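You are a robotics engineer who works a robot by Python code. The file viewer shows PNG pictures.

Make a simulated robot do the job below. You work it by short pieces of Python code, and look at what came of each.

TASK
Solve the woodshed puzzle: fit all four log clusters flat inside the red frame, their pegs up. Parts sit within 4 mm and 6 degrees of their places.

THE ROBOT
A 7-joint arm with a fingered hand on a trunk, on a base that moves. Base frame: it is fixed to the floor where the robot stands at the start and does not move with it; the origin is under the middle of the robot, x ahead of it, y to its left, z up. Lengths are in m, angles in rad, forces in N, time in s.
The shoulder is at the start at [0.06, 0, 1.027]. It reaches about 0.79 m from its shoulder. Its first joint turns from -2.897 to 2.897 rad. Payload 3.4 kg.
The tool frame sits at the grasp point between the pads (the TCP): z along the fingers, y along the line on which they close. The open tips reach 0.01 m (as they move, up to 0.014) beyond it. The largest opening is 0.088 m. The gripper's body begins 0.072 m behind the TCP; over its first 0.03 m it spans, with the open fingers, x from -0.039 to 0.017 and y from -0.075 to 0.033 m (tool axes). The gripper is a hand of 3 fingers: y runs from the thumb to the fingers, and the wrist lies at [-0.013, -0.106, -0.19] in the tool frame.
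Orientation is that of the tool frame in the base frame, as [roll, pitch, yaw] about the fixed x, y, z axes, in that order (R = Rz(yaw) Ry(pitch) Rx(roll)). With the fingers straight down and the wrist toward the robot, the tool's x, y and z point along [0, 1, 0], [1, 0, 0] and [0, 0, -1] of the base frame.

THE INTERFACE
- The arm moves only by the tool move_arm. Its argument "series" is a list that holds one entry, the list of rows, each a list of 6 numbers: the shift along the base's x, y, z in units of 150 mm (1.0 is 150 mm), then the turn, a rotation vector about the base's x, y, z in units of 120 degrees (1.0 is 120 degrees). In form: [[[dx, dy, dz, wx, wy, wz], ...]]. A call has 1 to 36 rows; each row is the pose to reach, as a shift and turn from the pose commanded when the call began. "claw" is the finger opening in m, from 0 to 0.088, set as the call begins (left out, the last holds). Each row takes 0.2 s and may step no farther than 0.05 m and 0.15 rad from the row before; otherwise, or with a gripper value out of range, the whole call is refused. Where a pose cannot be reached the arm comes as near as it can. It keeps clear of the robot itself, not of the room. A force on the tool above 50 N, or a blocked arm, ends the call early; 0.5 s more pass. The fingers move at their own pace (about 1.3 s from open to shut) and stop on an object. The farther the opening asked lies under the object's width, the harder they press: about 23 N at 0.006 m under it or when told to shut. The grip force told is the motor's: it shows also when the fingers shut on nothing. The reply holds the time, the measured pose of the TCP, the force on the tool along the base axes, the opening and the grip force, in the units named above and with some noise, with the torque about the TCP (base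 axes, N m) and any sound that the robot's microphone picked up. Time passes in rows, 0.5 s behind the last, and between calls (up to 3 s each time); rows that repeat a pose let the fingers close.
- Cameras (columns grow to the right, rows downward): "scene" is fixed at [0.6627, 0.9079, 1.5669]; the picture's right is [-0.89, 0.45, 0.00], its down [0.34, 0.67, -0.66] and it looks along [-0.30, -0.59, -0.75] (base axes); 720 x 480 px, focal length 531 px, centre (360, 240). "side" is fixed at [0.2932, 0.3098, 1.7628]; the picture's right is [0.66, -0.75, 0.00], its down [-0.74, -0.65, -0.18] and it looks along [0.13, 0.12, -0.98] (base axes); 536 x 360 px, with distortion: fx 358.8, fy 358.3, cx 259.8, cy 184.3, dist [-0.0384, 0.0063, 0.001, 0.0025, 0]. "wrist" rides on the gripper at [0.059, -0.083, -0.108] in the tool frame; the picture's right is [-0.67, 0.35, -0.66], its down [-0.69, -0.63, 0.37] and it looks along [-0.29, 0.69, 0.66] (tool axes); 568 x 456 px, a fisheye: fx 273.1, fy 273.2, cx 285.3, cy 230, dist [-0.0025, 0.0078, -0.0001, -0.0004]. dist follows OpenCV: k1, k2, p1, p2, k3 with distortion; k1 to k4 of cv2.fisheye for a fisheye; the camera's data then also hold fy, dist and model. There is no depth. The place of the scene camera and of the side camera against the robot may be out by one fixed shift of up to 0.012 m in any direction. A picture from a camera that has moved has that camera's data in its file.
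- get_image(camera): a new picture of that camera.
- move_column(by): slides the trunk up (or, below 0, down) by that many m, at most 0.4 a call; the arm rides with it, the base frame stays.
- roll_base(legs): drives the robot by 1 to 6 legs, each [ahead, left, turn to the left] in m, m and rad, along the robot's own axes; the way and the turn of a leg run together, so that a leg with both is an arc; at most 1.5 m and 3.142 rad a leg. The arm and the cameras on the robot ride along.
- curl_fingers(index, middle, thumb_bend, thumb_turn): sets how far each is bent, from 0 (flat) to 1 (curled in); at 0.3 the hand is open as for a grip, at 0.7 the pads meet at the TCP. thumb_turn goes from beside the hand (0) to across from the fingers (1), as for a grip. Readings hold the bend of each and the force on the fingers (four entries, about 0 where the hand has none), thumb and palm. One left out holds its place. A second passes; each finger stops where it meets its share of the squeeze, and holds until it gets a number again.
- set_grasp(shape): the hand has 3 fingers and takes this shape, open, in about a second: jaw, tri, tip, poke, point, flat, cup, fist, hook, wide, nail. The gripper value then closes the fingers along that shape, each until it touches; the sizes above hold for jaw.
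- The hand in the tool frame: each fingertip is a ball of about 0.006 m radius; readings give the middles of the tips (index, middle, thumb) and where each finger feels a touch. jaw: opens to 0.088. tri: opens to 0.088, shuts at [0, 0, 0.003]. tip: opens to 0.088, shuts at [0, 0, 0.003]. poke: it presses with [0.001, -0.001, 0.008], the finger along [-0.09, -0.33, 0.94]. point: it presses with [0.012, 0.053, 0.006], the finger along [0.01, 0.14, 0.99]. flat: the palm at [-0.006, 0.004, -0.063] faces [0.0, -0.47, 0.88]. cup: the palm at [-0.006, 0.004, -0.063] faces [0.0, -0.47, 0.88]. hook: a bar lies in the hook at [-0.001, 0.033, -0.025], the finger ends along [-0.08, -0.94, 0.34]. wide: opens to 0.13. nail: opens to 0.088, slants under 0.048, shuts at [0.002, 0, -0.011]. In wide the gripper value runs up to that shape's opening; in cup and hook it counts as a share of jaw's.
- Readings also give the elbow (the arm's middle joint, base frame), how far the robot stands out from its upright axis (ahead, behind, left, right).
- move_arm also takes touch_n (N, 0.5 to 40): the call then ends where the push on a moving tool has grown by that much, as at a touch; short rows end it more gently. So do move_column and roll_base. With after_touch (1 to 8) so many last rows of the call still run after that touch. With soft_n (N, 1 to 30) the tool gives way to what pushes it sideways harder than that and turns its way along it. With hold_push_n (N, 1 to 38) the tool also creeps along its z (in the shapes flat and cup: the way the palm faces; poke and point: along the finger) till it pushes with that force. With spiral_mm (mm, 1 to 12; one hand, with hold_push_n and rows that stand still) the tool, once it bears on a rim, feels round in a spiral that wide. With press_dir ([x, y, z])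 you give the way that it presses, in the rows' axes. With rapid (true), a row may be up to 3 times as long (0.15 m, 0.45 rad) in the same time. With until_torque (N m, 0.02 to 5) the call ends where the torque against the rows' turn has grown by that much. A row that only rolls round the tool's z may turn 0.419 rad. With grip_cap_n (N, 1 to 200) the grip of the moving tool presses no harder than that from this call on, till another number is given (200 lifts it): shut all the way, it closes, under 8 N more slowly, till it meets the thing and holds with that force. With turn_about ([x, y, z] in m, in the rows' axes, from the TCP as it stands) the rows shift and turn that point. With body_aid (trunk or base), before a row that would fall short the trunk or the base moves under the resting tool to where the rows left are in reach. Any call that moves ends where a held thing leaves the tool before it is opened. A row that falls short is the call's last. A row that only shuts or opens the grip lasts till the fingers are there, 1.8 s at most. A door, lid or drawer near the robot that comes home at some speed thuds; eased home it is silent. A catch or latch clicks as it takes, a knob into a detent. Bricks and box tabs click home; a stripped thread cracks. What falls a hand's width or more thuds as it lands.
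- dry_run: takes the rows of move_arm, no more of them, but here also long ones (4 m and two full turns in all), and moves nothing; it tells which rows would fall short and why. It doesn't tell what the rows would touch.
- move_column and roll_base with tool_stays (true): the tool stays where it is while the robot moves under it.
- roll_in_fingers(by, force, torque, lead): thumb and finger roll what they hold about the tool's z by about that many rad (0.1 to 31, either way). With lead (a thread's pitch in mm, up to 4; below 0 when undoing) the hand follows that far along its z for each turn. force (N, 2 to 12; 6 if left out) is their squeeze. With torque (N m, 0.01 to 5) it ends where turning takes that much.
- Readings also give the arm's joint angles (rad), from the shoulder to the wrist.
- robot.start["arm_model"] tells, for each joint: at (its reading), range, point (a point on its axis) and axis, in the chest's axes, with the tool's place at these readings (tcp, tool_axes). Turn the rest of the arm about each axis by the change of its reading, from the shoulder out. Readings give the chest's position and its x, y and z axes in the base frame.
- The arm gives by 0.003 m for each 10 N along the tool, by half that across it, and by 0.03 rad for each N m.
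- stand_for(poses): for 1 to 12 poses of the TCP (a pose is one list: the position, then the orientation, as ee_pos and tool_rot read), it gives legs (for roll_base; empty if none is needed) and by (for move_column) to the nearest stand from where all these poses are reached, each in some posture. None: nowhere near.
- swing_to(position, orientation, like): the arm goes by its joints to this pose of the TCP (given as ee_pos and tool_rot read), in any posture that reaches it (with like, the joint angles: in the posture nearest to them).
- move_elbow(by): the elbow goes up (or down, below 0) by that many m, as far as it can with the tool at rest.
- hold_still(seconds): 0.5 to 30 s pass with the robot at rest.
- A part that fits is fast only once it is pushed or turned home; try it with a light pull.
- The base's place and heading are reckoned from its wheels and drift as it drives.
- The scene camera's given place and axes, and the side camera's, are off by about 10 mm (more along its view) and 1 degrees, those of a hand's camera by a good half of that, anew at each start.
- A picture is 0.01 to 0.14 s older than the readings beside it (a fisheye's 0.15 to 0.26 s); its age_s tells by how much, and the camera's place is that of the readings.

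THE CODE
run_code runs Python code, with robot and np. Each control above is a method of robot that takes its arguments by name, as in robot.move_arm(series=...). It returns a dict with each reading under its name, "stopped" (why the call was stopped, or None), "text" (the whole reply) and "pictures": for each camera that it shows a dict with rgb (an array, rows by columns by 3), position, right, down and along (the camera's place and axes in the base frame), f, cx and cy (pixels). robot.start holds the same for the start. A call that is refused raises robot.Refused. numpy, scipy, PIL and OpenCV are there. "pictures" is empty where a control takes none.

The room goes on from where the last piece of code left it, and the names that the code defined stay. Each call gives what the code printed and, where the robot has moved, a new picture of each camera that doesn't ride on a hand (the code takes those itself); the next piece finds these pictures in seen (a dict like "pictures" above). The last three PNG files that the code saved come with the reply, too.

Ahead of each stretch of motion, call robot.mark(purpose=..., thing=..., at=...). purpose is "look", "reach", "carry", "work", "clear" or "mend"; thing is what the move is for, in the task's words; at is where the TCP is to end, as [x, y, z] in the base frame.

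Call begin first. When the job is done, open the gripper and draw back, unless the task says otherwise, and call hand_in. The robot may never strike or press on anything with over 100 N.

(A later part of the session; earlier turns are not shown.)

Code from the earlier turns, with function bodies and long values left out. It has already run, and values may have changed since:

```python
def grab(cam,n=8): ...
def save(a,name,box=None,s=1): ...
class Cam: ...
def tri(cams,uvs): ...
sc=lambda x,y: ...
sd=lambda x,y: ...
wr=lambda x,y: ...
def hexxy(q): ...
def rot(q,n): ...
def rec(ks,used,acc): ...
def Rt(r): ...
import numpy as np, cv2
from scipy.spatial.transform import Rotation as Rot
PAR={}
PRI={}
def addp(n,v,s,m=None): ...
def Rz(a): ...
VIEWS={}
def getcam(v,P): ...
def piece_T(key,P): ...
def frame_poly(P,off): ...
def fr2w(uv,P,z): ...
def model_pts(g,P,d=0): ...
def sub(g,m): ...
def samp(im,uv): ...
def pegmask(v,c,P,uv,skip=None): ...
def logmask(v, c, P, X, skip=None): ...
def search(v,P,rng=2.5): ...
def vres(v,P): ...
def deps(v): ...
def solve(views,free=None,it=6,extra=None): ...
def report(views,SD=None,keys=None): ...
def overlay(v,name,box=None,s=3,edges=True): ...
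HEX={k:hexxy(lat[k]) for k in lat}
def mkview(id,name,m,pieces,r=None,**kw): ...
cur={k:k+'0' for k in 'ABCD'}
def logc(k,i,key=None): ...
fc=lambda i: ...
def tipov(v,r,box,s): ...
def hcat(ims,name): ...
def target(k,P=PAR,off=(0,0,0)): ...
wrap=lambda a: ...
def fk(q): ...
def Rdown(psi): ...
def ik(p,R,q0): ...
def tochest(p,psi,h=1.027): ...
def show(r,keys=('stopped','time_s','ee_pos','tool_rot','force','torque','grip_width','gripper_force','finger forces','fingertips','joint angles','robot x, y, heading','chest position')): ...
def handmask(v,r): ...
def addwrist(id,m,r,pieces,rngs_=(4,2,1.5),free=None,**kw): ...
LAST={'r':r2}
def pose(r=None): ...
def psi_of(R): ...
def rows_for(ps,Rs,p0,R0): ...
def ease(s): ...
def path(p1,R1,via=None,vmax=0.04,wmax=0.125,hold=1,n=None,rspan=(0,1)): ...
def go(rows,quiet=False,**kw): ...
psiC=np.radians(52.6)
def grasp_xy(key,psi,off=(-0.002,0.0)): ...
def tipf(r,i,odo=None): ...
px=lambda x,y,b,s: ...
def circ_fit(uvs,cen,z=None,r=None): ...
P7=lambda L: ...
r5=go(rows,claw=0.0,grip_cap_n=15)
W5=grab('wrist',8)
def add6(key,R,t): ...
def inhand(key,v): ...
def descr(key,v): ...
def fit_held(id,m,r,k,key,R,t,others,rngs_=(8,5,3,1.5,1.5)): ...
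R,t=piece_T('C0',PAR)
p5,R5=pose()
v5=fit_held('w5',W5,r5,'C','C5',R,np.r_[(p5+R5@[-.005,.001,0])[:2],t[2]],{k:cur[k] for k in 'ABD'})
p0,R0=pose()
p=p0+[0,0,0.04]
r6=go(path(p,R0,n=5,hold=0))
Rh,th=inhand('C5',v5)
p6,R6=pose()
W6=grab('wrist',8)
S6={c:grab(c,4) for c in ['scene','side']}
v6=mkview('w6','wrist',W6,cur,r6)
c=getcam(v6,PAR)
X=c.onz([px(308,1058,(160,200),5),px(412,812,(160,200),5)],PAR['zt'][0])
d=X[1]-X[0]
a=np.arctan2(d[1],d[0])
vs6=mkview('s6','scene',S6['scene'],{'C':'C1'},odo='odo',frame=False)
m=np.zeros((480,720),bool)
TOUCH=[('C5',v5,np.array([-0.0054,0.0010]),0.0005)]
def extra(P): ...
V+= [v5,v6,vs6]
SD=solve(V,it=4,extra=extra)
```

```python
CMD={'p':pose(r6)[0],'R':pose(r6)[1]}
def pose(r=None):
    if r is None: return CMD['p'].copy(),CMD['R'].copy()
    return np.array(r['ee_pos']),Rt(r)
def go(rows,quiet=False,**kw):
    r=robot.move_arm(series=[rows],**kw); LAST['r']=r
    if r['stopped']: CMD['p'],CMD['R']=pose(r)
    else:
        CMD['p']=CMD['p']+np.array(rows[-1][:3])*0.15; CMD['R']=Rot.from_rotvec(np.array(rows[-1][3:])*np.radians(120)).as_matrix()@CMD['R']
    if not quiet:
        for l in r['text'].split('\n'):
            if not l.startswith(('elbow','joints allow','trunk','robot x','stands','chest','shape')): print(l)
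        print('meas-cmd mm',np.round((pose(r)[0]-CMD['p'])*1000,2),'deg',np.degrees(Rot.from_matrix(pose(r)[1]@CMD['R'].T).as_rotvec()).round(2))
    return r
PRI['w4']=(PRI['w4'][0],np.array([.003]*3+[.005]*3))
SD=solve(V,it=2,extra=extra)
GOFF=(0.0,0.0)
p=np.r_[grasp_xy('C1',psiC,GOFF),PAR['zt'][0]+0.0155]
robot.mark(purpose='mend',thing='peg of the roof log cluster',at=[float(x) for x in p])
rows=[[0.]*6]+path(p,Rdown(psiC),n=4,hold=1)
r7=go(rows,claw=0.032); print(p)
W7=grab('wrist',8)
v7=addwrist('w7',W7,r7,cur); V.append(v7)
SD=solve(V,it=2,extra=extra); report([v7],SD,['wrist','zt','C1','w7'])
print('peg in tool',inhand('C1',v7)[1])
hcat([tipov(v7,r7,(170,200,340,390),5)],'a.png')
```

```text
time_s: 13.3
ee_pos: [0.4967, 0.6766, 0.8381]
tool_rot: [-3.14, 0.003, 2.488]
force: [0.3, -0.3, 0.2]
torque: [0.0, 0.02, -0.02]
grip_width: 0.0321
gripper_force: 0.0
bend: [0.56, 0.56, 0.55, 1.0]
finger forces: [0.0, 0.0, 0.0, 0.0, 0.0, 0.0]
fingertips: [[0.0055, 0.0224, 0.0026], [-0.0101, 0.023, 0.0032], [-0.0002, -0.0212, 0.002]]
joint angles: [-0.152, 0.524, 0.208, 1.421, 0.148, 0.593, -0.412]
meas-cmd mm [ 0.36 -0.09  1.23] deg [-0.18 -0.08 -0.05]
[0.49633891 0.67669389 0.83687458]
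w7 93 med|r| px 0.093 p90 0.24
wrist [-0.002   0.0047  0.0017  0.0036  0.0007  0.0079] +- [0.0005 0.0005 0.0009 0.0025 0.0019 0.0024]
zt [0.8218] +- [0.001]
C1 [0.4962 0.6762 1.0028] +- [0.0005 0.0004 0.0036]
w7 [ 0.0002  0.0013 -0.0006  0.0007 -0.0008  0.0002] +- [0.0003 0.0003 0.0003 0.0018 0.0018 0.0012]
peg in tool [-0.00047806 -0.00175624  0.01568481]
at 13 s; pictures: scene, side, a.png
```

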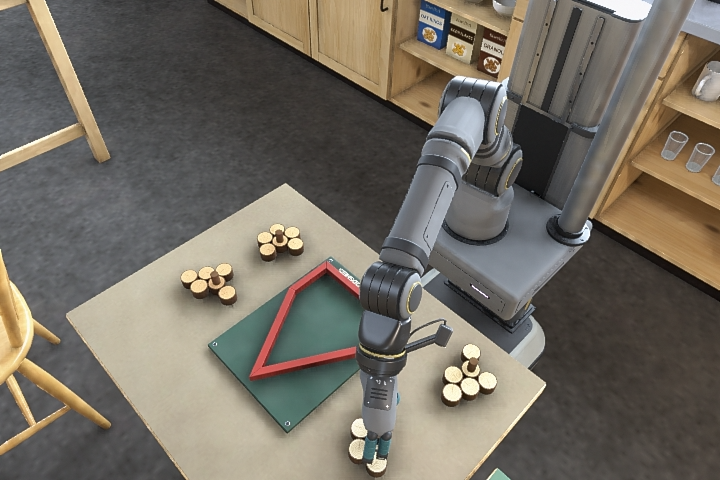

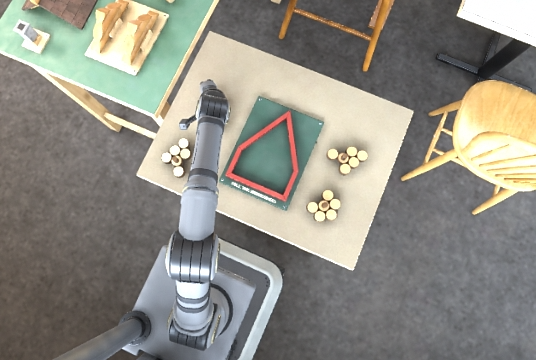

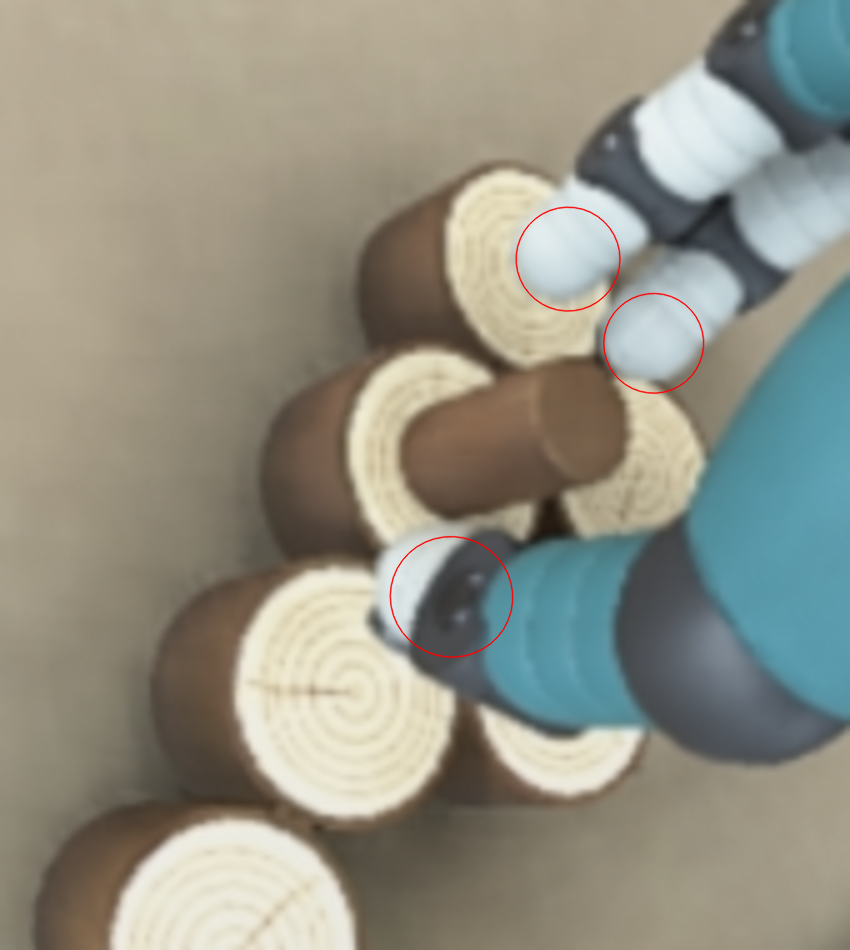

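```python
p0,R0=pose(); p=p0+R0@np.array([-0.0003,-0.001,0])
robot.mark(purpose='mend',thing='peg of the roof log cluster',at=[float(x) for x in p])
r8=go(rows_for([p]*4,[R0]*4,p0,R0),claw=0.006)
W8=grab('wrist',8)
R,t=piece_T('C1',PAR)
v8=fit_held('w8',W8,r8,'C','C8',R,t,{k:cur[k] for k in 'ABD'})
overlay(v8,'a.png',(160,200,360,430),5)
```

```text
time_s: 15.5
ee_pos: [0.4978, 0.6743, 0.8367]
tool_rot: [-3.14, 0.001, 2.488]
force: [-0.1, 1.1, -0.2]
mean force: [-0.09, -0.06, 0.14]
torque: [0.05, 0.0, 0.02]
grip_width: 0.01
gripper_force: 11.4
bend: [0.68, 0.68, 0.65, 1.0]
finger forces: [7.5, 2.2, 0.0, 0.0, 8.7, 0.0]
fingertips: [[0.0045, 0.0086, 0.003], [-0.0091, 0.0093, 0.0027], [0.0003, -0.0103, 0.0013]]
touch: [[0.0035, 0.0061, 0.0032], [-0.0065, 0.0062, 0.002], [-0.0006, -0.0067, 0.0015]]
joint angles: [-0.148, 0.522, 0.209, 1.426, 0.152, 0.592, -0.415]
meas-cmd mm [ 1.83 -1.42 -0.17] deg [-0.11  0.01 -0.05]
w8 101 med|r| px 0.092 p90 0.28
C8 [ 0.4968  0.6755  1.1012  0.8218 -0.0014  0.0072] +- [0.0002 0.0003 0.0031 0.0005 0.0044 0.0077]
w8 [-0.0008 -0.0003  0.0002 -0.0001  0.0005  0.0004] +- [0.0001 0.0003 0.0005 0.002  0.002  0.0018]
C8 world [0.4968 0.6755 0.8218] yaw 63.09 tilt [-0.08  0.41] | in tool [ 1.06  1.09 15.08] up [-0.31  0.2 ] yaw 10.52
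at 16 s; pictures: scene, side, a.png
```

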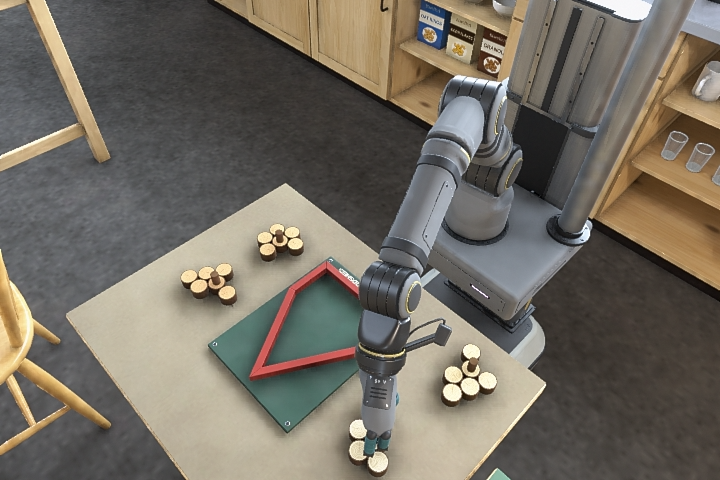

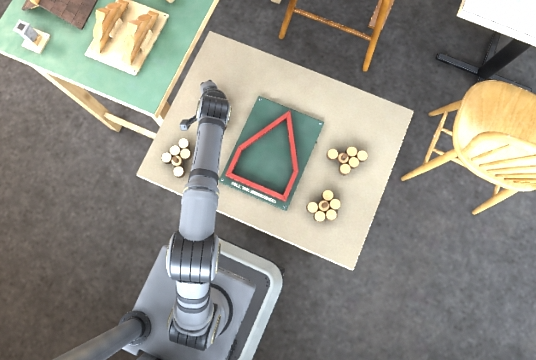

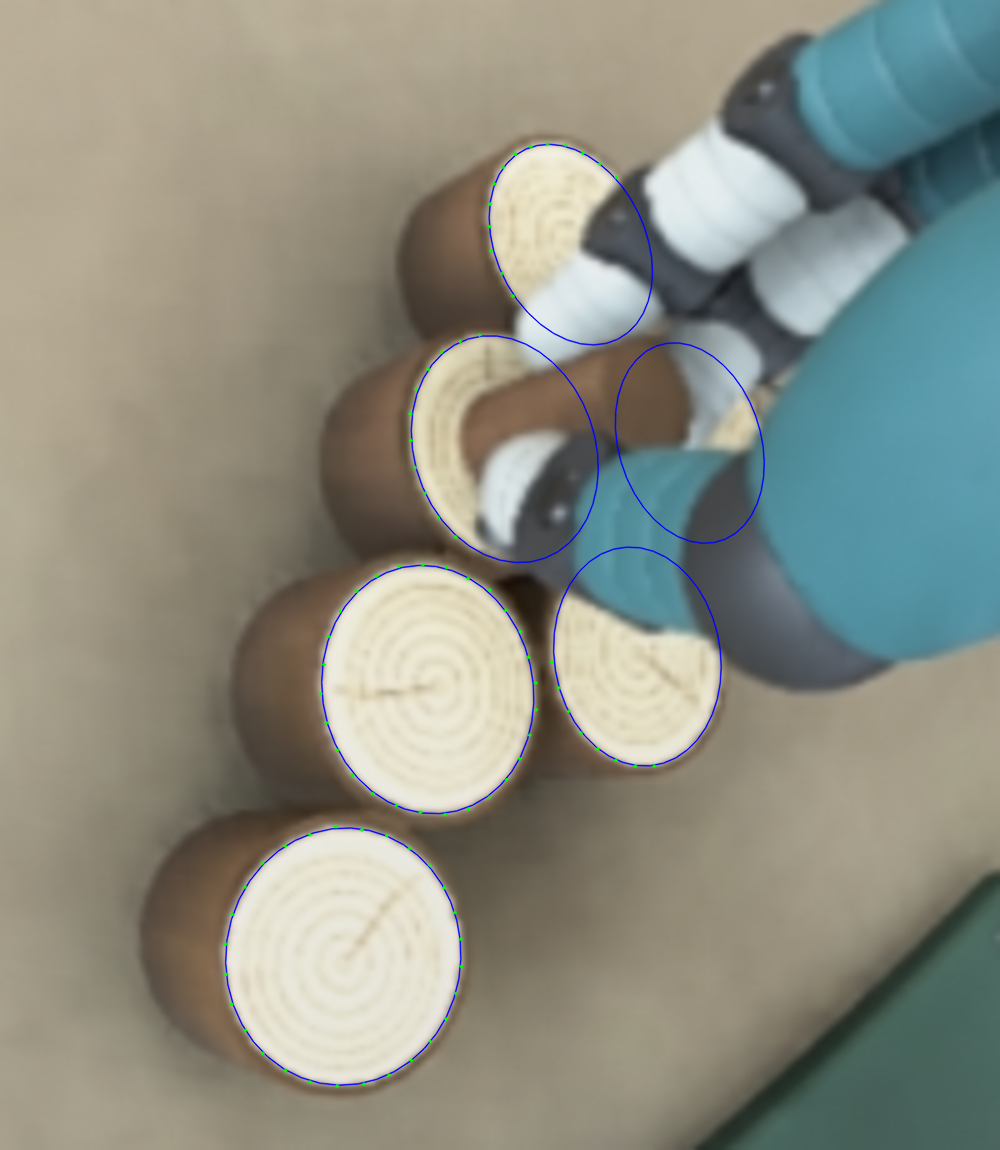

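```python
p0,R0=pose(); p=p0+[0,0,0.04]
robot.mark(purpose='carry',thing='log cluster for the roof',at=[float(x) for x in p])
r9=go(path(p,R0,n=5,hold=1))
W9=grab('wrist',8)
Rh,th=inhand('C8',v8); p9,R9=pose(r9)
v9=fit_held('w9',W9,r9,'C','C9',R9@Rh,p9+R9@th,{k:cur[k] for k in 'ABD'})
overlay(v9,'a.png',(160,200,360,430),5)
```

```text
time_s: 17.3
ee_pos: [0.496, 0.6746, 0.8773]
tool_rot: [-3.14, 0.001, 2.488]
force: [-0.1, 1.0, -1.0]
torque: [0.04, -0.01, 0.0]
grip_width: 0.0088
gripper_force: 10.5
bend: [0.67, 0.68, 0.66, 1.0]
finger forces: [5.8, 2.2, 0.0, 0.0, 7.2, 0.1]
fingertips: [[0.0062, 0.0091, 0.0028], [-0.0091, 0.0093, 0.0027], [0.0003, -0.0103, 0.0013]]
touch: [[0.0031, 0.0063, 0.0038], [-0.0061, 0.0054, 0.0024], [-0.0021, -0.0057, 0.0029]]
joint angles: [-0.157, 0.485, 0.201, 1.346, 0.138, 0.705, -0.386]
meas-cmd mm [ 0.03 -1.12  0.43] deg [-0.11  0.01 -0.05]
w9 104 med|r| px 0.094 p90 0.28
C9 [0.4969 0.6748 1.1026 0.8626 0.0022 0.0217] +- [0.0002 0.0003 0.0032 0.0005 0.0046 0.0081]
w9 [-0.0005  0.0001  0.0001  0.0002  0.0006 -0.0002] +- [0.0002 0.0003 0.0004 0.002  0.0019 0.0018]
C9 world [0.4969 0.6748 0.8626] yaw 63.17 tilt [0.13 1.24] | in tool [-1.01  0.88 14.81] up [-1.09  0.55] yaw 10.64
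at 17 s; pictures: scene, side, a.png
```

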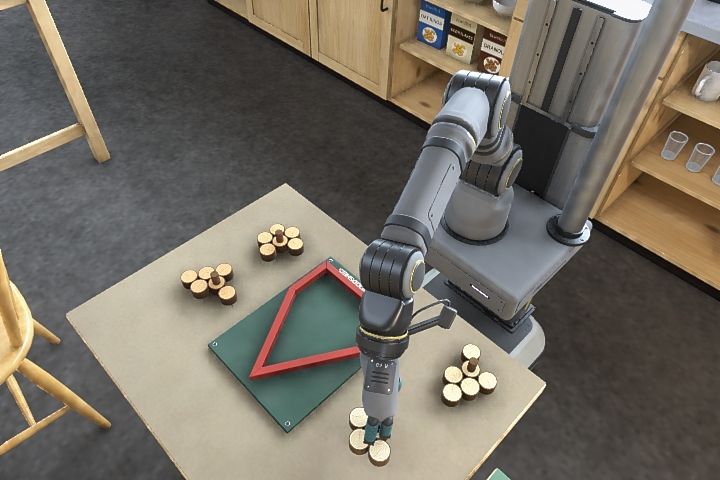

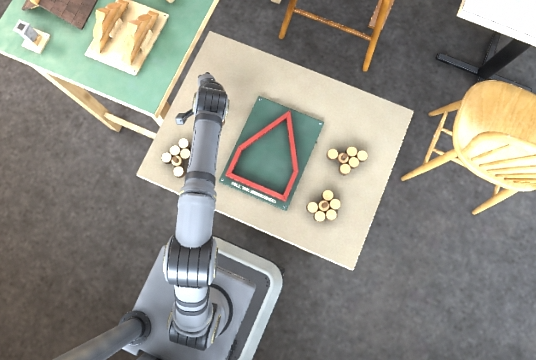

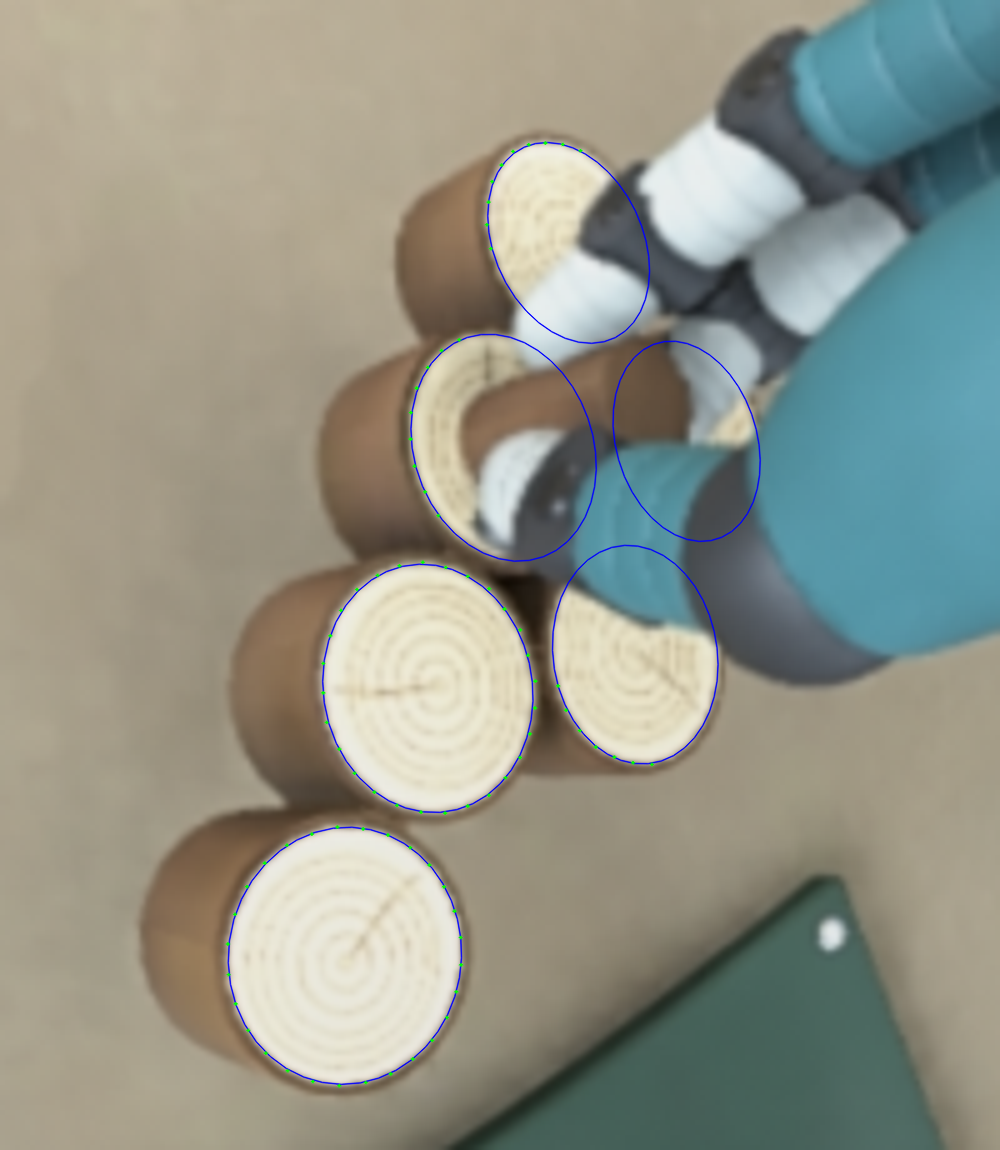

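```python
WV=[v for v in VIEWS.values() if v['name']=='wrist']
for v in WV:
    print(v['id'],np.round((v['cam'].p-v['tcp'])@v['Rt']*1000,2),np.degrees(Rot.from_matrix(v['cam'].R@v['Rt']).as_rotvec()).round(2))
print(robot.start['pictures']['wrist']['position'])
```

```text
w0 [  56.81  -83.23 -108.82] [  41.55  -46.92 -130.77]
w1 [  57.69  -83.31 -107.53] [  41.41  -46.84 -130.73]
w2 [  59.08  -83.08 -109.73] [  41.45  -46.74 -130.69]
w3 [  59.08  -82.63 -108.26] [  41.45  -46.93 -130.77]
w4 [  59.85  -85.29 -111.57] [  41.55  -46.95 -130.94]
w5 [  58.    -82.39 -110.74] [  41.25  -46.94 -130.87]
w6 [  59.34  -83.49 -107.78] [  41.46  -47.   -130.88]
w7 [  59.31  -84.14 -109.34] [  41.39  -46.94 -130.93]
w8 [  60.46  -83.09 -108.13] [  41.49  -46.96 -130.71]
w9 [  58.24  -83.03 -108.73] [  41.44  -46.84 -130.92]
[0.3665 0.1816 1.1655]
at 17 s; pictures: none, as the robot has not moved
```

```python
HE_p=np.mean([(v['cam'].p-v['tcp'])@v['Rt'] for v in WV],0); HE_R=Rot.from_matrix([v['cam'].R@v['Rt'] for v in WV]).mean().as_matrix()
print(HE_p)
def fixview(v):
    c=v['cam']; Rc=HE_R.T@c.R; R=Rot.from_matrix([Rc.T,v['Rt']]).mean().as_matrix()
    p=(v['tcp']+c.p-R@HE_p)/2
    v['tcp']=p; v['Rt']=R; c.p=p+R@HE_p; c.R=HE_R@R.T
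    PRI[v['id']]=(np.zeros(6),np.array([.0007]*3+[.002]*3))
for v in WV: fixview(v)
_mk=mkview
def mkview(id,name,m,pieces,r=None,**kw):
    v=_mk(id,name,m,pieces,r,**kw)
    if name=='wrist': fixview(v); v['cmd']=pose(); v['r']=r
    return v
V+=[v8,v9]
TOUCH=[('C5',v5,np.array([-0.0054,0.0010]),0.0008),('C8',v8,np.array([-0.001,0.0]),0.0008),('C9',v9,np.array([-0.0008,0.0]),0.0008)]
SD=solve(V,it=5,extra=extra); report(V,SD)
for k,v in [('C5',v5),('C8',v8),('C9',v9)]: descr(k,v)
```

```text
[ 0.05878594 -0.08336768 -0.10906481]
s0 816 med|r| px 0.085 p90 0.32
d0 847 med|r| px 0.091 p90 0.3
w0 444 med|r| px 0.118 p90 0.28
w1 695 med|r| px 0.123 p90 0.38
w2 656 med|r| px 0.123 p90 0.37
w3 146 med|r| px 0.125 p90 0.31
w4 87 med|r| px 0.08 p90 0.23
w5 94 med|r| px 0.118 p90 0.26
w6 111 med|r| px 0.112 p90 0.25
s6 83 med|r| px 0.087 p90 0.3
w7 93 med|r| px 0.084 p90 0.24
w8 101 med|r| px 0.093 p90 0.27
w9 104 med|r| px 0.086 p90 0.26
scene [ 0.0017  0.0045 -0.0096 -0.007  -0.0237  0.0081] +- [0.003  0.0022 0.0017 0.0012 0.0026 0.0027]
side [ 0.0016  0.0055 -0.0076  0.0037  0.008   0.0005] +- [0.003  0.0029 0.0022 0.0031 0.0028 0.0035]
wrist [-0.002   0.0046  0.0017  0.0047  0.0002  0.0071] +- [0.0005 0.0004 0.0009 0.0023 0.0015 0.0022]
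bias_scene [0.2414 0.0884] +- [0.0259 0.1175]
bias_side [0.1952 0.0583] +- [0.0238 0.0837]
bias_wrist [0.1685 0.122 ] +- [0.0272 0.1348]
zt [0.8218] +- [0.0009]
zf [0.8234] +- [0.001]
pitch [0.0298] +- [0.0001]
rb [0.0132] +- [0.]
bh [0.006] +- [0.004]
pegh [0.024] +- [0.005]
fdim [0.0752 0.0156 0.0156 0.0119] +- [0.0003 0.0036 0.0018 0.0004]
frame [ 0.4248  0.4423 -1.265 ] +- [0.0035 0.0013 0.0032]
A0 [0.4818 0.2679 0.3336] +- [0.0014 0.001  0.0037]
B0 [0.6153 0.3105 1.897 ] +- [0.0013 0.0011 0.0038]
C0 [0.4948 0.6917 0.9196] +- [0.0005 0.0004 0.0032]
D0 [ 0.3164  0.6431 -2.2229] +- [0.0005 0.0006 0.0033]
w0 [-0.      0.0005  0.0006  0.0009 -0.0006  0.0004] +- [0.0006 0.0006 0.0005 0.0014 0.0016 0.0019]
odo [-0.0006  0.0002 -0.0019] +- [0.0018 0.0015 0.0023]
w1 [ 0.0005 -0.0006 -0.0003 -0.0013 -0.     -0.0009] +- [0.0005 0.0004 0.0005 0.0012 0.0013 0.0009]
w2 [-0.      0.0005  0.0001 -0.0005 -0.0002 -0.0005] +- [0.0004 0.0004 0.0003 0.0012 0.0012 0.0009]
w3 [-0.0002 -0.0002 -0.0003  0.0002  0.0005 -0.0003] +- [0.0003 0.0003 0.0003 0.0018 0.0017 0.001 ]
w4 [ 0.0011 -0.     -0.0002 -0.0002  0.0002  0.0012] +- [0.0003 0.0003 0.0003 0.0018 0.0018 0.0011]
C5 [0.4943 0.6892 0.9649 0.8223 0.0017 0.012 ] +- [0.0005 0.0005 0.0046 0.0011 0.0058 0.0081]
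w5 [ 0.0002 -0.0007  0.0002 -0.0001  0.0001  0.0008] +- [0.0003 0.0003 0.0006 0.002  0.002  0.0019]
w6 [ 0.0001 -0.0003 -0.0001 -0.0008 -0.0001 -0.0006] +- [0.0003 0.0003 0.0003 0.0018 0.0018 0.0011]
C1 [0.4964 0.676  1.002 ] +- [0.0005 0.0004 0.0034]
w7 [-0.0002  0.0012 -0.0005  0.0006 -0.0005  0.    ] +- [0.0003 0.0003 0.0003 0.0018 0.0018 0.0011]
C8 [ 0.497   0.675   1.0984  0.8222 -0.0018  0.0075] +- [0.0005 0.0005 0.0044 0.0011 0.0046 0.0078]
w8 [-0.0011  0.0001  0.0003  0.      0.0004 -0.0002] +- [0.0003 0.0004 0.0006 0.002  0.002  0.0019]
C9 [0.4969 0.6747 1.1022 0.8628 0.0019 0.0204] +- [0.0005 0.0005 0.0045 0.0011 0.0048 0.0082]
w9 [-0.0002  0.0001  0.0001  0.0001  0.0001  0.0001] +- [0.0003 0.0003 0.0006 0.002  0.0019 0.0019]
C5 world [0.4943 0.6892 0.8223] yaw 55.28 tilt [0.1  0.69] | in tool [-4.65 -0.2  15.5 ] up [-0.7   0.22] yaw 2.67
C8 world [0.497  0.675  0.8222] yaw 62.94 tilt [-0.1   0.43] | in tool [-0.72  0.52 14.34] up [-0.35  0.26] yaw 10.36
C9 world [0.4969 0.6747 0.8628] yaw 63.15 tilt [0.11 1.17] | in tool [-0.55  0.62 14.42] up [-1.03  0.5 ] yaw 10.64
at 17 s; pictures: none, as the robot has not moved
```

```python
def tool_for(Rh,th,xyyaw,ztop,tiltgain=0.6):
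    # level the piece (partly: the picture's tilt is a little biased)
    yaw_h=np.arctan2(Rh[0,0],Rh[1,0]); R=Rdown(xyyaw[2]-yaw_h)
    up=R@Rh[:,2]; rv=np.cross(up,[0,0,1.])*tiltgain
    R=Rot.from_rotvec(rv).as_matrix()@R
    return np.array([xyyaw[0],xyyaw[1],ztop])-R@th,R
Rh,th=inhand('C9',v9)
p,R=tool_for(Rh,th,target('C',off=(0,-0.003,0)),0.851)
p0,_=pose()
rows=path(p,R,via=[p0*0.7+p*0.3+[0,0,0.008],np.r_[p[:2],p0[2]+0.003]],vmax=0.03,wmax=0.125,hold=1)
print(len(rows),np.degrees(psi_of(R)),robot.dry_run(series=[rows])['text'])
robot.mark(purpose='carry',thing='log cluster for the roof',at=[float(x) for x in p])
r10=go(rows)
W10=grab('wrist',8); S10={c:grab(c,4) for c in ['scene','side']}
p_,R_=pose()
v10=fit_held('w10',W10,r10,'C','C10',R_@Rh,p_+R_@th,{k:cur[k] for k in 'ABD'})
overlay(v10,'a.png',(0,100,420,456),3)
```

```text
18 -23.11619386234186 every row is in reach
fingertips at the last pose, as now bent (base frame): [[0.551, 0.497, 0.863], [0.545, 0.483, 0.864], [0.531, 0.499, 0.864]]
time_s: 19.7
ee_pos: [0.5152, 0.5954, 0.8799]
tool_rot: [3.137, 0.004, 1.923]
force: [-0.3, 0.1, 0.4]
torque: [0.0, 0.01, -0.03]
grip_width: 0.0064
gripper_force: 0.0
bend: [0.67, 0.68, 0.67, 1.0]
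finger forces: [0.0, 0.0, 0.0, 0.0, 0.0, 0.1]
fingertips: [[0.0054, 0.0094, 0.0032], [-0.01, 0.009, 0.003], [0.0001, -0.0092, 0.0019]]
joint angles: [-0.358, 0.323, -0.119, 1.566, -0.157, 0.621, 0.305]
stopped in row 10: the held thing left the tool; the commanded pose is now the measured one
meas-cmd mm [0. 0. 0.] deg [0. 0. 0.]
w10 195 med|r| px 0.103 p90 0.41
C10 [0.5161 0.5951 0.5378 0.8655 0.0116 0.0087] +- [0.02 0.02 0.4  0.02 0.2  0.2 ]
w10 [-0.0016 -0.0009  0.0004  0.0027  0.0003 -0.0101] +- [0.0004 0.0002 0.0004 0.0011 0.0015 0.001 ]
C10 world [0.5161 0.5951 0.8655] yaw 30.82 tilt [0.67 0.5 ] | in tool [-0.14  2.16 14.99] up [-0.91  0.57] yaw 11.26
at 20 s; pictures: scene, side, a.png
```

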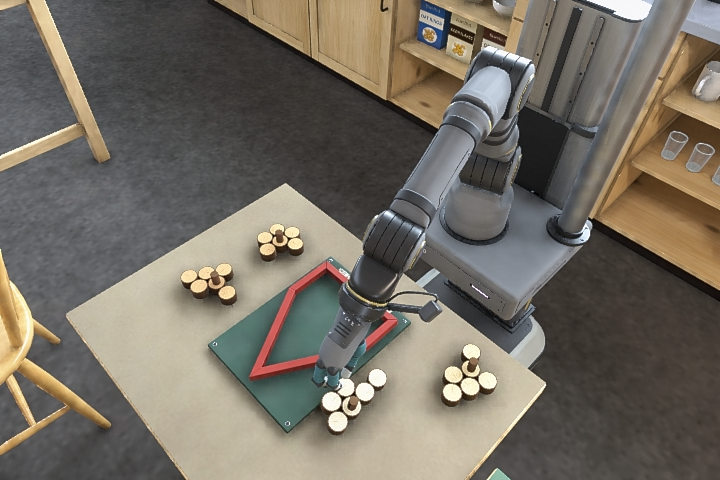

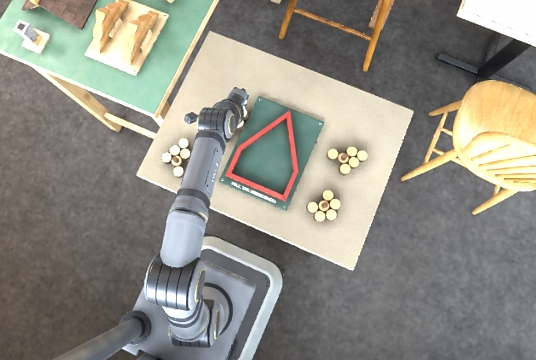

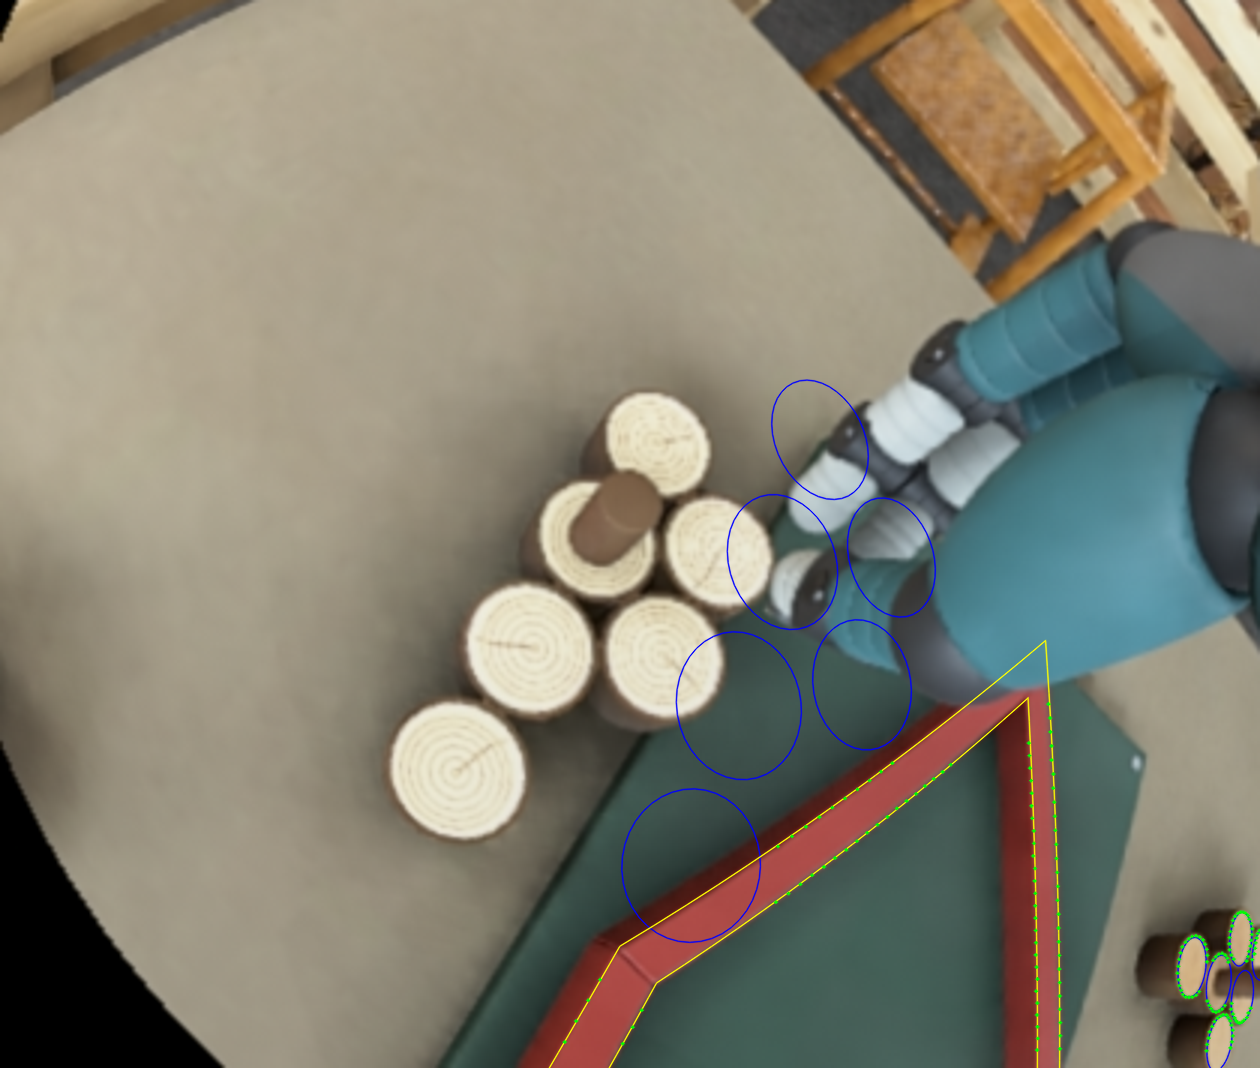

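```python
for k in ['C10']: PAR.pop(k); PRI.pop(k)
W10=grab('wrist',8)
v10=mkview('w10','wrist',W10,cur,r10); c=getcam(v10,PAR); PRI['w10']=(np.zeros(6),np.array([.002]*3+[.01]*3))
X=c.onz([px(457,769,(0,100),3),px(530,648,(0,100),3)],PAR['zt'][0]+.002); d=X[1]-X[0]; a=np.arctan2(d[1],d[0])
add6('C10',Rz(a),X[1]+d); pcs=dict(cur); pcs['C']='C10'; v10['pieces']=pcs; v10['mask']=handmask(v10,r10)
for rng in (8,5,3,1.5):
    search(v10,PAR,rng); SD=solve([v10],free=['w10','C10'],it=4)
report([v10],SD); descr('C10',v10)
R,t=piece_T('C10',PAR); print([np.round(t+R@np.r_[h*PAR['pitch'][0],0],4) for h in HEX['C']])
overlay(v10,'a.png',(100,200,320,400),5)
save(S10['scene']['rgb'],'b.png',(280,330,420,450),8)
for i,row in enumerate(rows[:11]): print(i+1,np.round(np.array([0.496,0.6757,0.877])+np.array(row[:3])*.15,4),round(63.15+row[5]*120,1))
```

```text
w10 352 med|r| px 0.096 p90 0.3
w10 [-0.0011 -0.001   0.0005  0.0039 -0.0007 -0.0123] +- [0.0006 0.0004 0.0008 0.0018 0.0026 0.0013]
C10 [ 0.5069  0.6163  0.3932  0.8249 -0.1509 -0.0661] +- [0.0007 0.0005 0.0019 0.0009 0.0072 0.0061]
C10 world [0.5069 0.6163 0.8249] yaw 22.53 tilt [-8.65 -3.79] | in tool [23.25 -0.19 55.62] up [ 9.3 -0.3] yaw 3.11
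[array([0.5069, 0.6163, 0.8249]), array([0.5344, 0.6278, 0.825 ]), array([0.5304, 0.5985, 0.8292]), array([0.5028, 0.5871, 0.8291]), array([0.4793, 0.6049, 0.8248]), array([0.4518, 0.5935, 0.8247])]
1 [0.4964 0.6741 0.8771] 62.5
2 [0.4975 0.6695 0.8775] 60.6
3 [0.4994 0.662  0.8779] 57.5
4 [0.5019 0.6519 0.8784] 53.3
5 [0.5049 0.6394 0.8789] 48.1
6 [0.5085 0.625  0.8792] 42.2
7 [0.5123 0.6093 0.8793] 35.7
8 [0.5164 0.5927 0.8792] 28.8
9 [0.5206 0.5758 0.8788] 21.8
10 [0.5247 0.5592 0.8781] 14.9
11 [0.5285 0.5435 0.8771] 8.4
at 20 s; pictures: a.png, b.png
```

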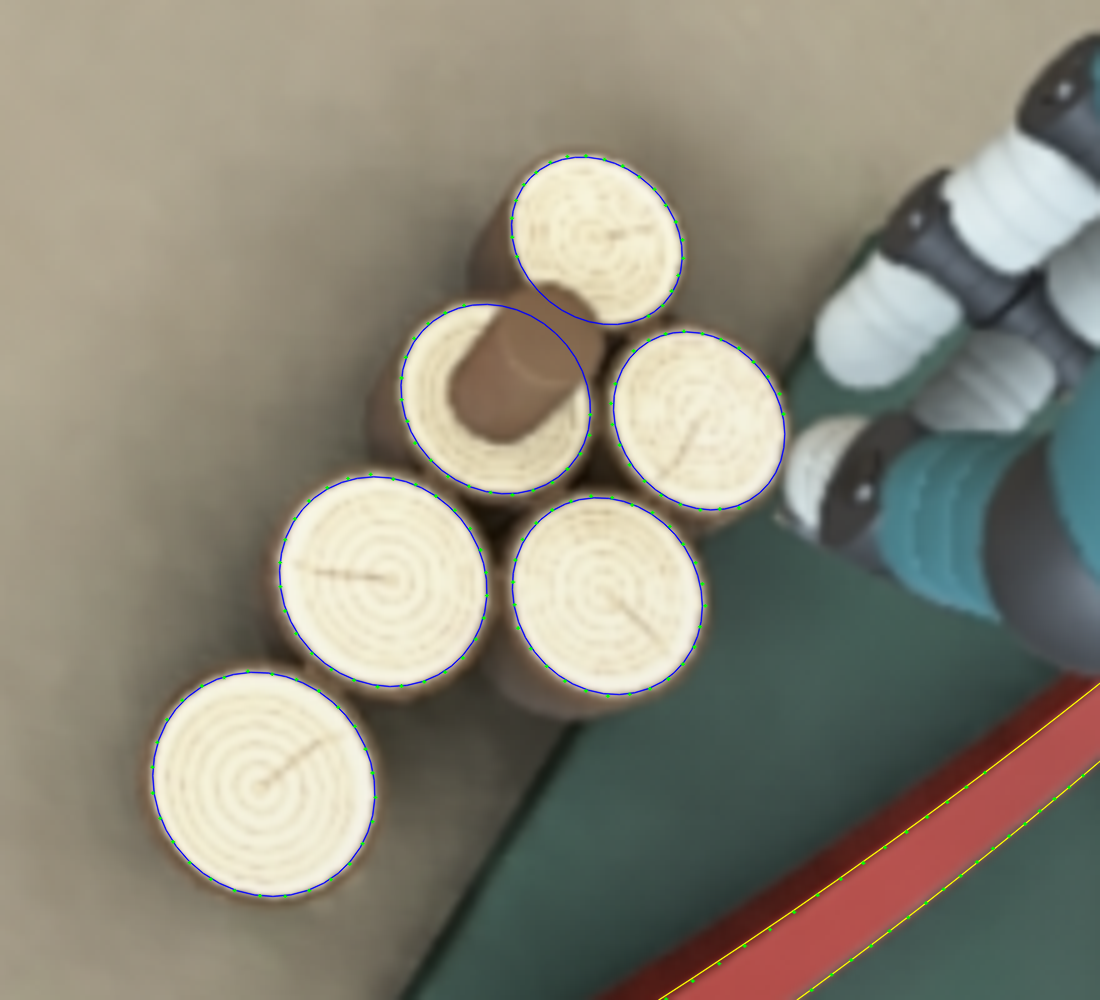

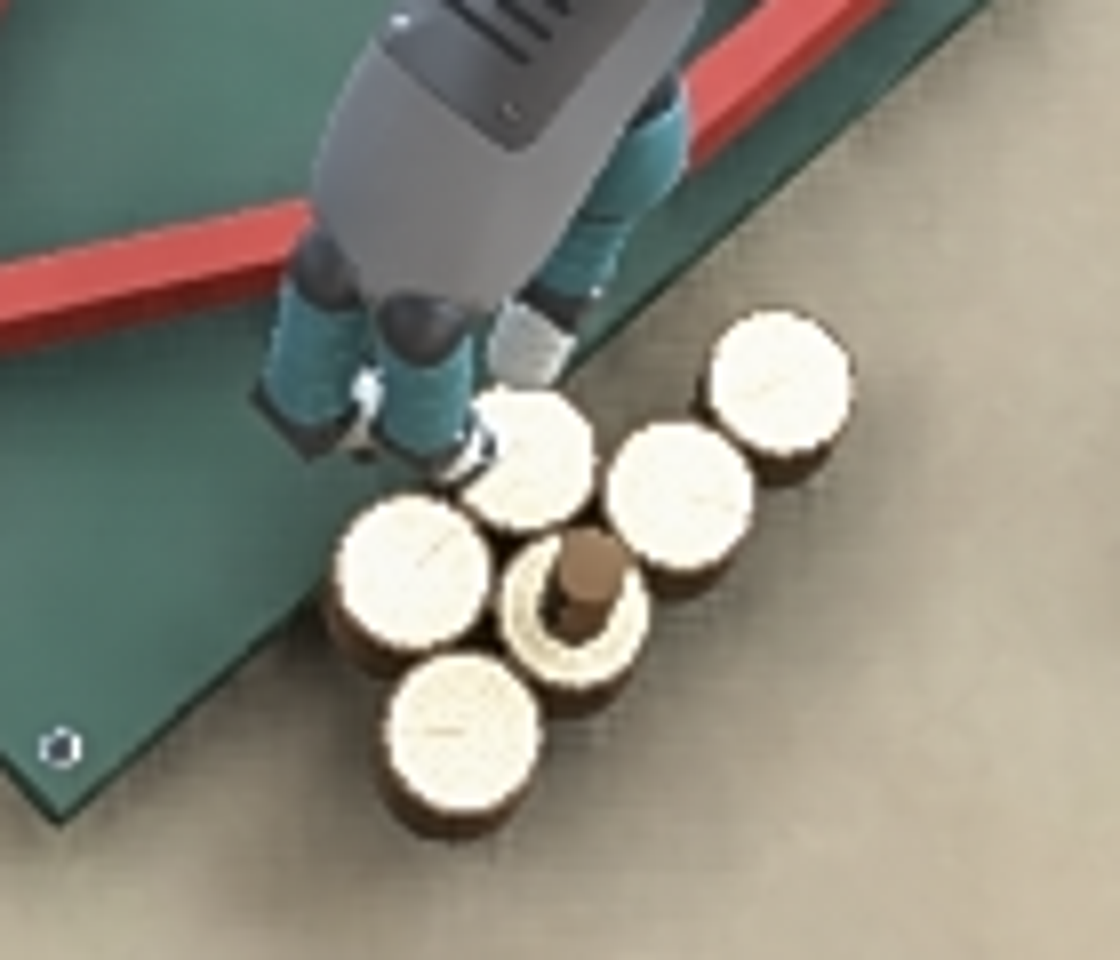

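```python
robot.mark(purpose='mend',thing='peg of the roof log cluster',at=[float(x) for x in pose()[0]])
r11=robot.set_grasp(shape='tip'); print(r11['text']); LAST['r']=r11
W11=grab('wrist',8)
v11=addwrist('w11',W11,r11,pcs,free=['C10']); report([v11]); descr('C10',v11); print(PAR['w11'])
save(W11['rgb'],'a.png',s=2)
```

```text
time_s: 20.6
ee_pos: [0.5151, 0.5956, 0.8798]
tool_rot: [3.137, 0.004, 1.923]
force: [-0.6, 0.3, -0.7]
torque: [-0.02, 0.0, -0.01]
grip_width: 0.0783
gripper_force: 0.1
shape: tip
bend: [0.32, 0.92, 0.35, 0.98]
finger forces: [0.1, 0.0, 0.0, 0.0, 0.1, 0.0]
fingertips: [[0.0009, 0.0458, 0.0028], [-0.0081, -0.004, -0.0384], [0.0002, -0.0487, 0.0023]]
joint angles: [-0.356, 0.323, -0.117, 1.566, -0.155, 0.621, 0.304]
elbow: [0.1557, 0.3895, 1.133]
trunk travel left (down, up): [-0.37, 0.22]
robot x, y, heading: [0.0028, 0.302, 0.302]
stands out: [0.626, 0.272, 0.277, 0.262]
chest position: [0.0066, 0.3044, 0.8973]
chest axes: [[0.9545, 0.2982, 0.0002], [-0.2982, 0.9545, -0.0008], [-0.0004, 0.0007, 1.0]]
w11 330 med|r| px 0.13 p90 0.33
C10 world [0.5077 0.6159 0.8241] yaw 22.48 tilt [-8.79 -3.63] | in tool [21.63 -0.04 55.53] up [ 9.24 -0.04] yaw 2.26
[-0.0006145   0.00014462 -0.00033155  0.00056767 -0.00072101  0.00120939]
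at 21 s; pictures: scene, side, a.png
```

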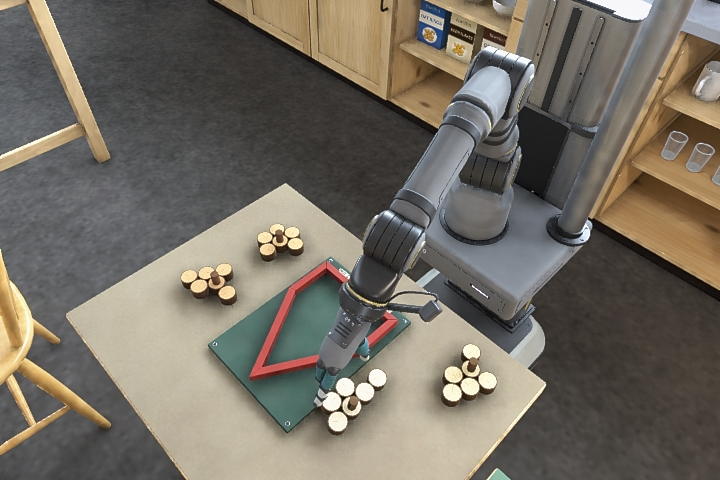

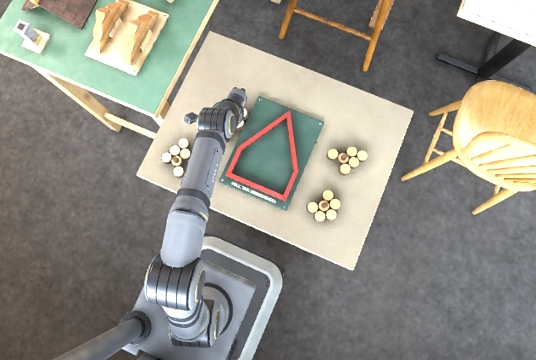

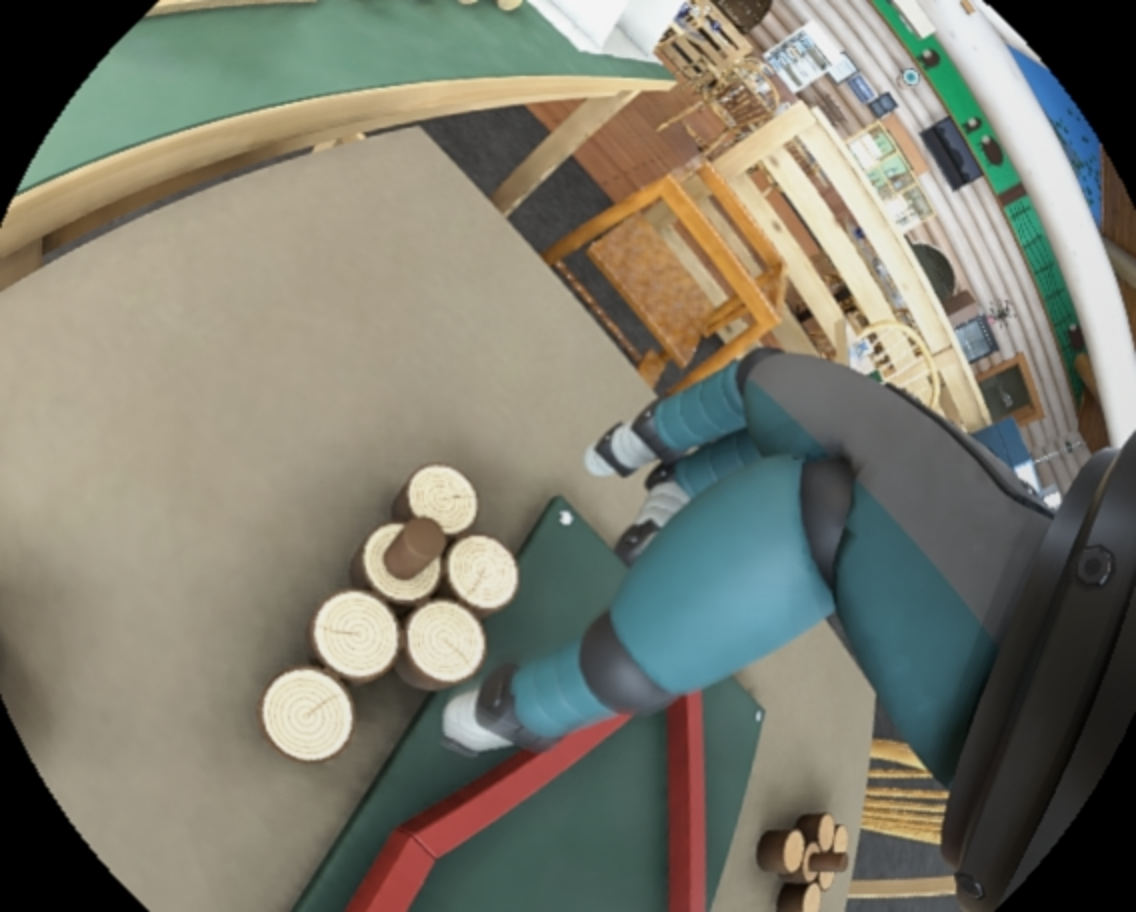

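```python
V+=[v11]
SD=solve(V,it=3,extra=extra); report([v11],SD,['wrist','zt','zf','pitch','frame','C10','A0','B0','D0'])
COMA={k:np.arctan2(*HEX[k].mean(0)[::-1]) for k in 'ABCD'}; print({k:np.degrees(a).round(1) for k,a in COMA.items()})
def grasp_pose(key,ang,h=0.0145,off=(0.0003,0.0)):
    R,t=piece_T(key,PAR); Rt_=R@Rdown(ang)
    return t-Rt_@np.r_[off,h],Rt_
angC=COMA['C']+np.pi
p,R=grasp_pose('C10',angC)
p0,_=pose()
rows=path(p,R,via=[p-R[:,2]*0.05,p-R[:,2]*0.03],vmax=0.02,wmax=0.13,hold=2,rspan=(0,0.8))
print(len(rows),np.degrees(psi_of(R)),robot.dry_run(series=[rows])['text'])
robot.mark(purpose='mend',thing='peg of the roof log cluster',at=[float(x) for x in p])
r12=go(rows,claw=0.032)
W12=grab('wrist',8)
v12=addwrist('w12',W12,r12,pcs,free=[]); V.append(v12)
SD=solve(V,it=2,extra=extra); report([v12],SD,['wrist','w12']); descr('C10',v12)
hcat([tipov(v12,r12,(170,200,370,420),5)],'a.png')
```

```text
w11 330 med|r| px 0.119 p90 0.33
wrist [-0.0021  0.0045  0.0017  0.0041  0.0002  0.0072] +- [0.0004 0.0004 0.0009 0.0022 0.0015 0.0021]
zt [0.8217] +- [0.0009]
zf [0.8234] +- [0.001]
pitch [0.0298] +- [0.0001]
frame [ 0.4249  0.4422 -1.2647] +- [0.0035 0.0013 0.0031]
A0 [0.482  0.2677 0.3337] +- [0.0013 0.001  0.0036]
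B0 [0.6156 0.3103 1.8963] +- [0.0013 0.001  0.0036]
D0 [ 0.3164  0.6429 -2.2227] +- [0.0005 0.0006 0.0032]
C10 [ 0.5078  0.6159  0.3925  0.8241 -0.1534 -0.0636] +- [0.0006 0.0005 0.0035 0.0011 0.0068 0.0058]
{'A': np.float64(-120.0), 'B': np.float64(-160.9), 'C': np.float64(-139.1), 'D': np.float64(160.9)}
14 62.988385660307564 every row is in reach
fingertips at the last pose, as now bent (base frame): [[0.527, 0.659, 0.83], [0.51, 0.617, 0.877], [0.485, 0.574, 0.843]]
time_s: 23.6
ee_pos: [0.5068, 0.6192, 0.8386]
tool_rot: [-3.032, 0.125, 2.681]
force: [0.8, -0.8, 0.6]
mean force: [-0.06, 0.03, 0.29]
torque: [-0.02, -0.02, 0.0]
grip_width: 0.0321
gripper_force: 0.2
bend: [0.55, 0.93, 0.56, 1.0]
finger forces: [0.0, 0.0, 0.0, 0.0, 0.1, 0.0]
fingertips: [[-0.0004, 0.0222, 0.0031], [-0.0079, -0.0024, -0.0394], [-0.0003, -0.0224, 0.0029]]
joint angles: [-0.051, 0.492, 0.225, 1.433, 0.138, 0.717, -0.7]
meas-cmd mm [-0.36  1.25  0.18] deg [-0.01  0.03 -0.17]
w12 179 med|r| px 0.114 p90 0.27
wrist [-0.002   0.0044  0.0019  0.0044 -0.0004  0.0069] +- [0.0004 0.0004 0.0009 0.0021 0.0014 0.002 ]
w12 [ 0.0005 -0.0003 -0.      0.0009 -0.0007  0.0014] +- [0.0003 0.0003 0.0003 0.0017 0.0017 0.001 ]
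C10 world [0.5077 0.6159 0.8239] yaw 22.46 tilt [-8.67 -3.62] | in tool [ 0.28 -0.65 14.9 ] up [-0.03 -0.09] yaw -40.79
at 24 s; pictures: scene, side, a.png
```

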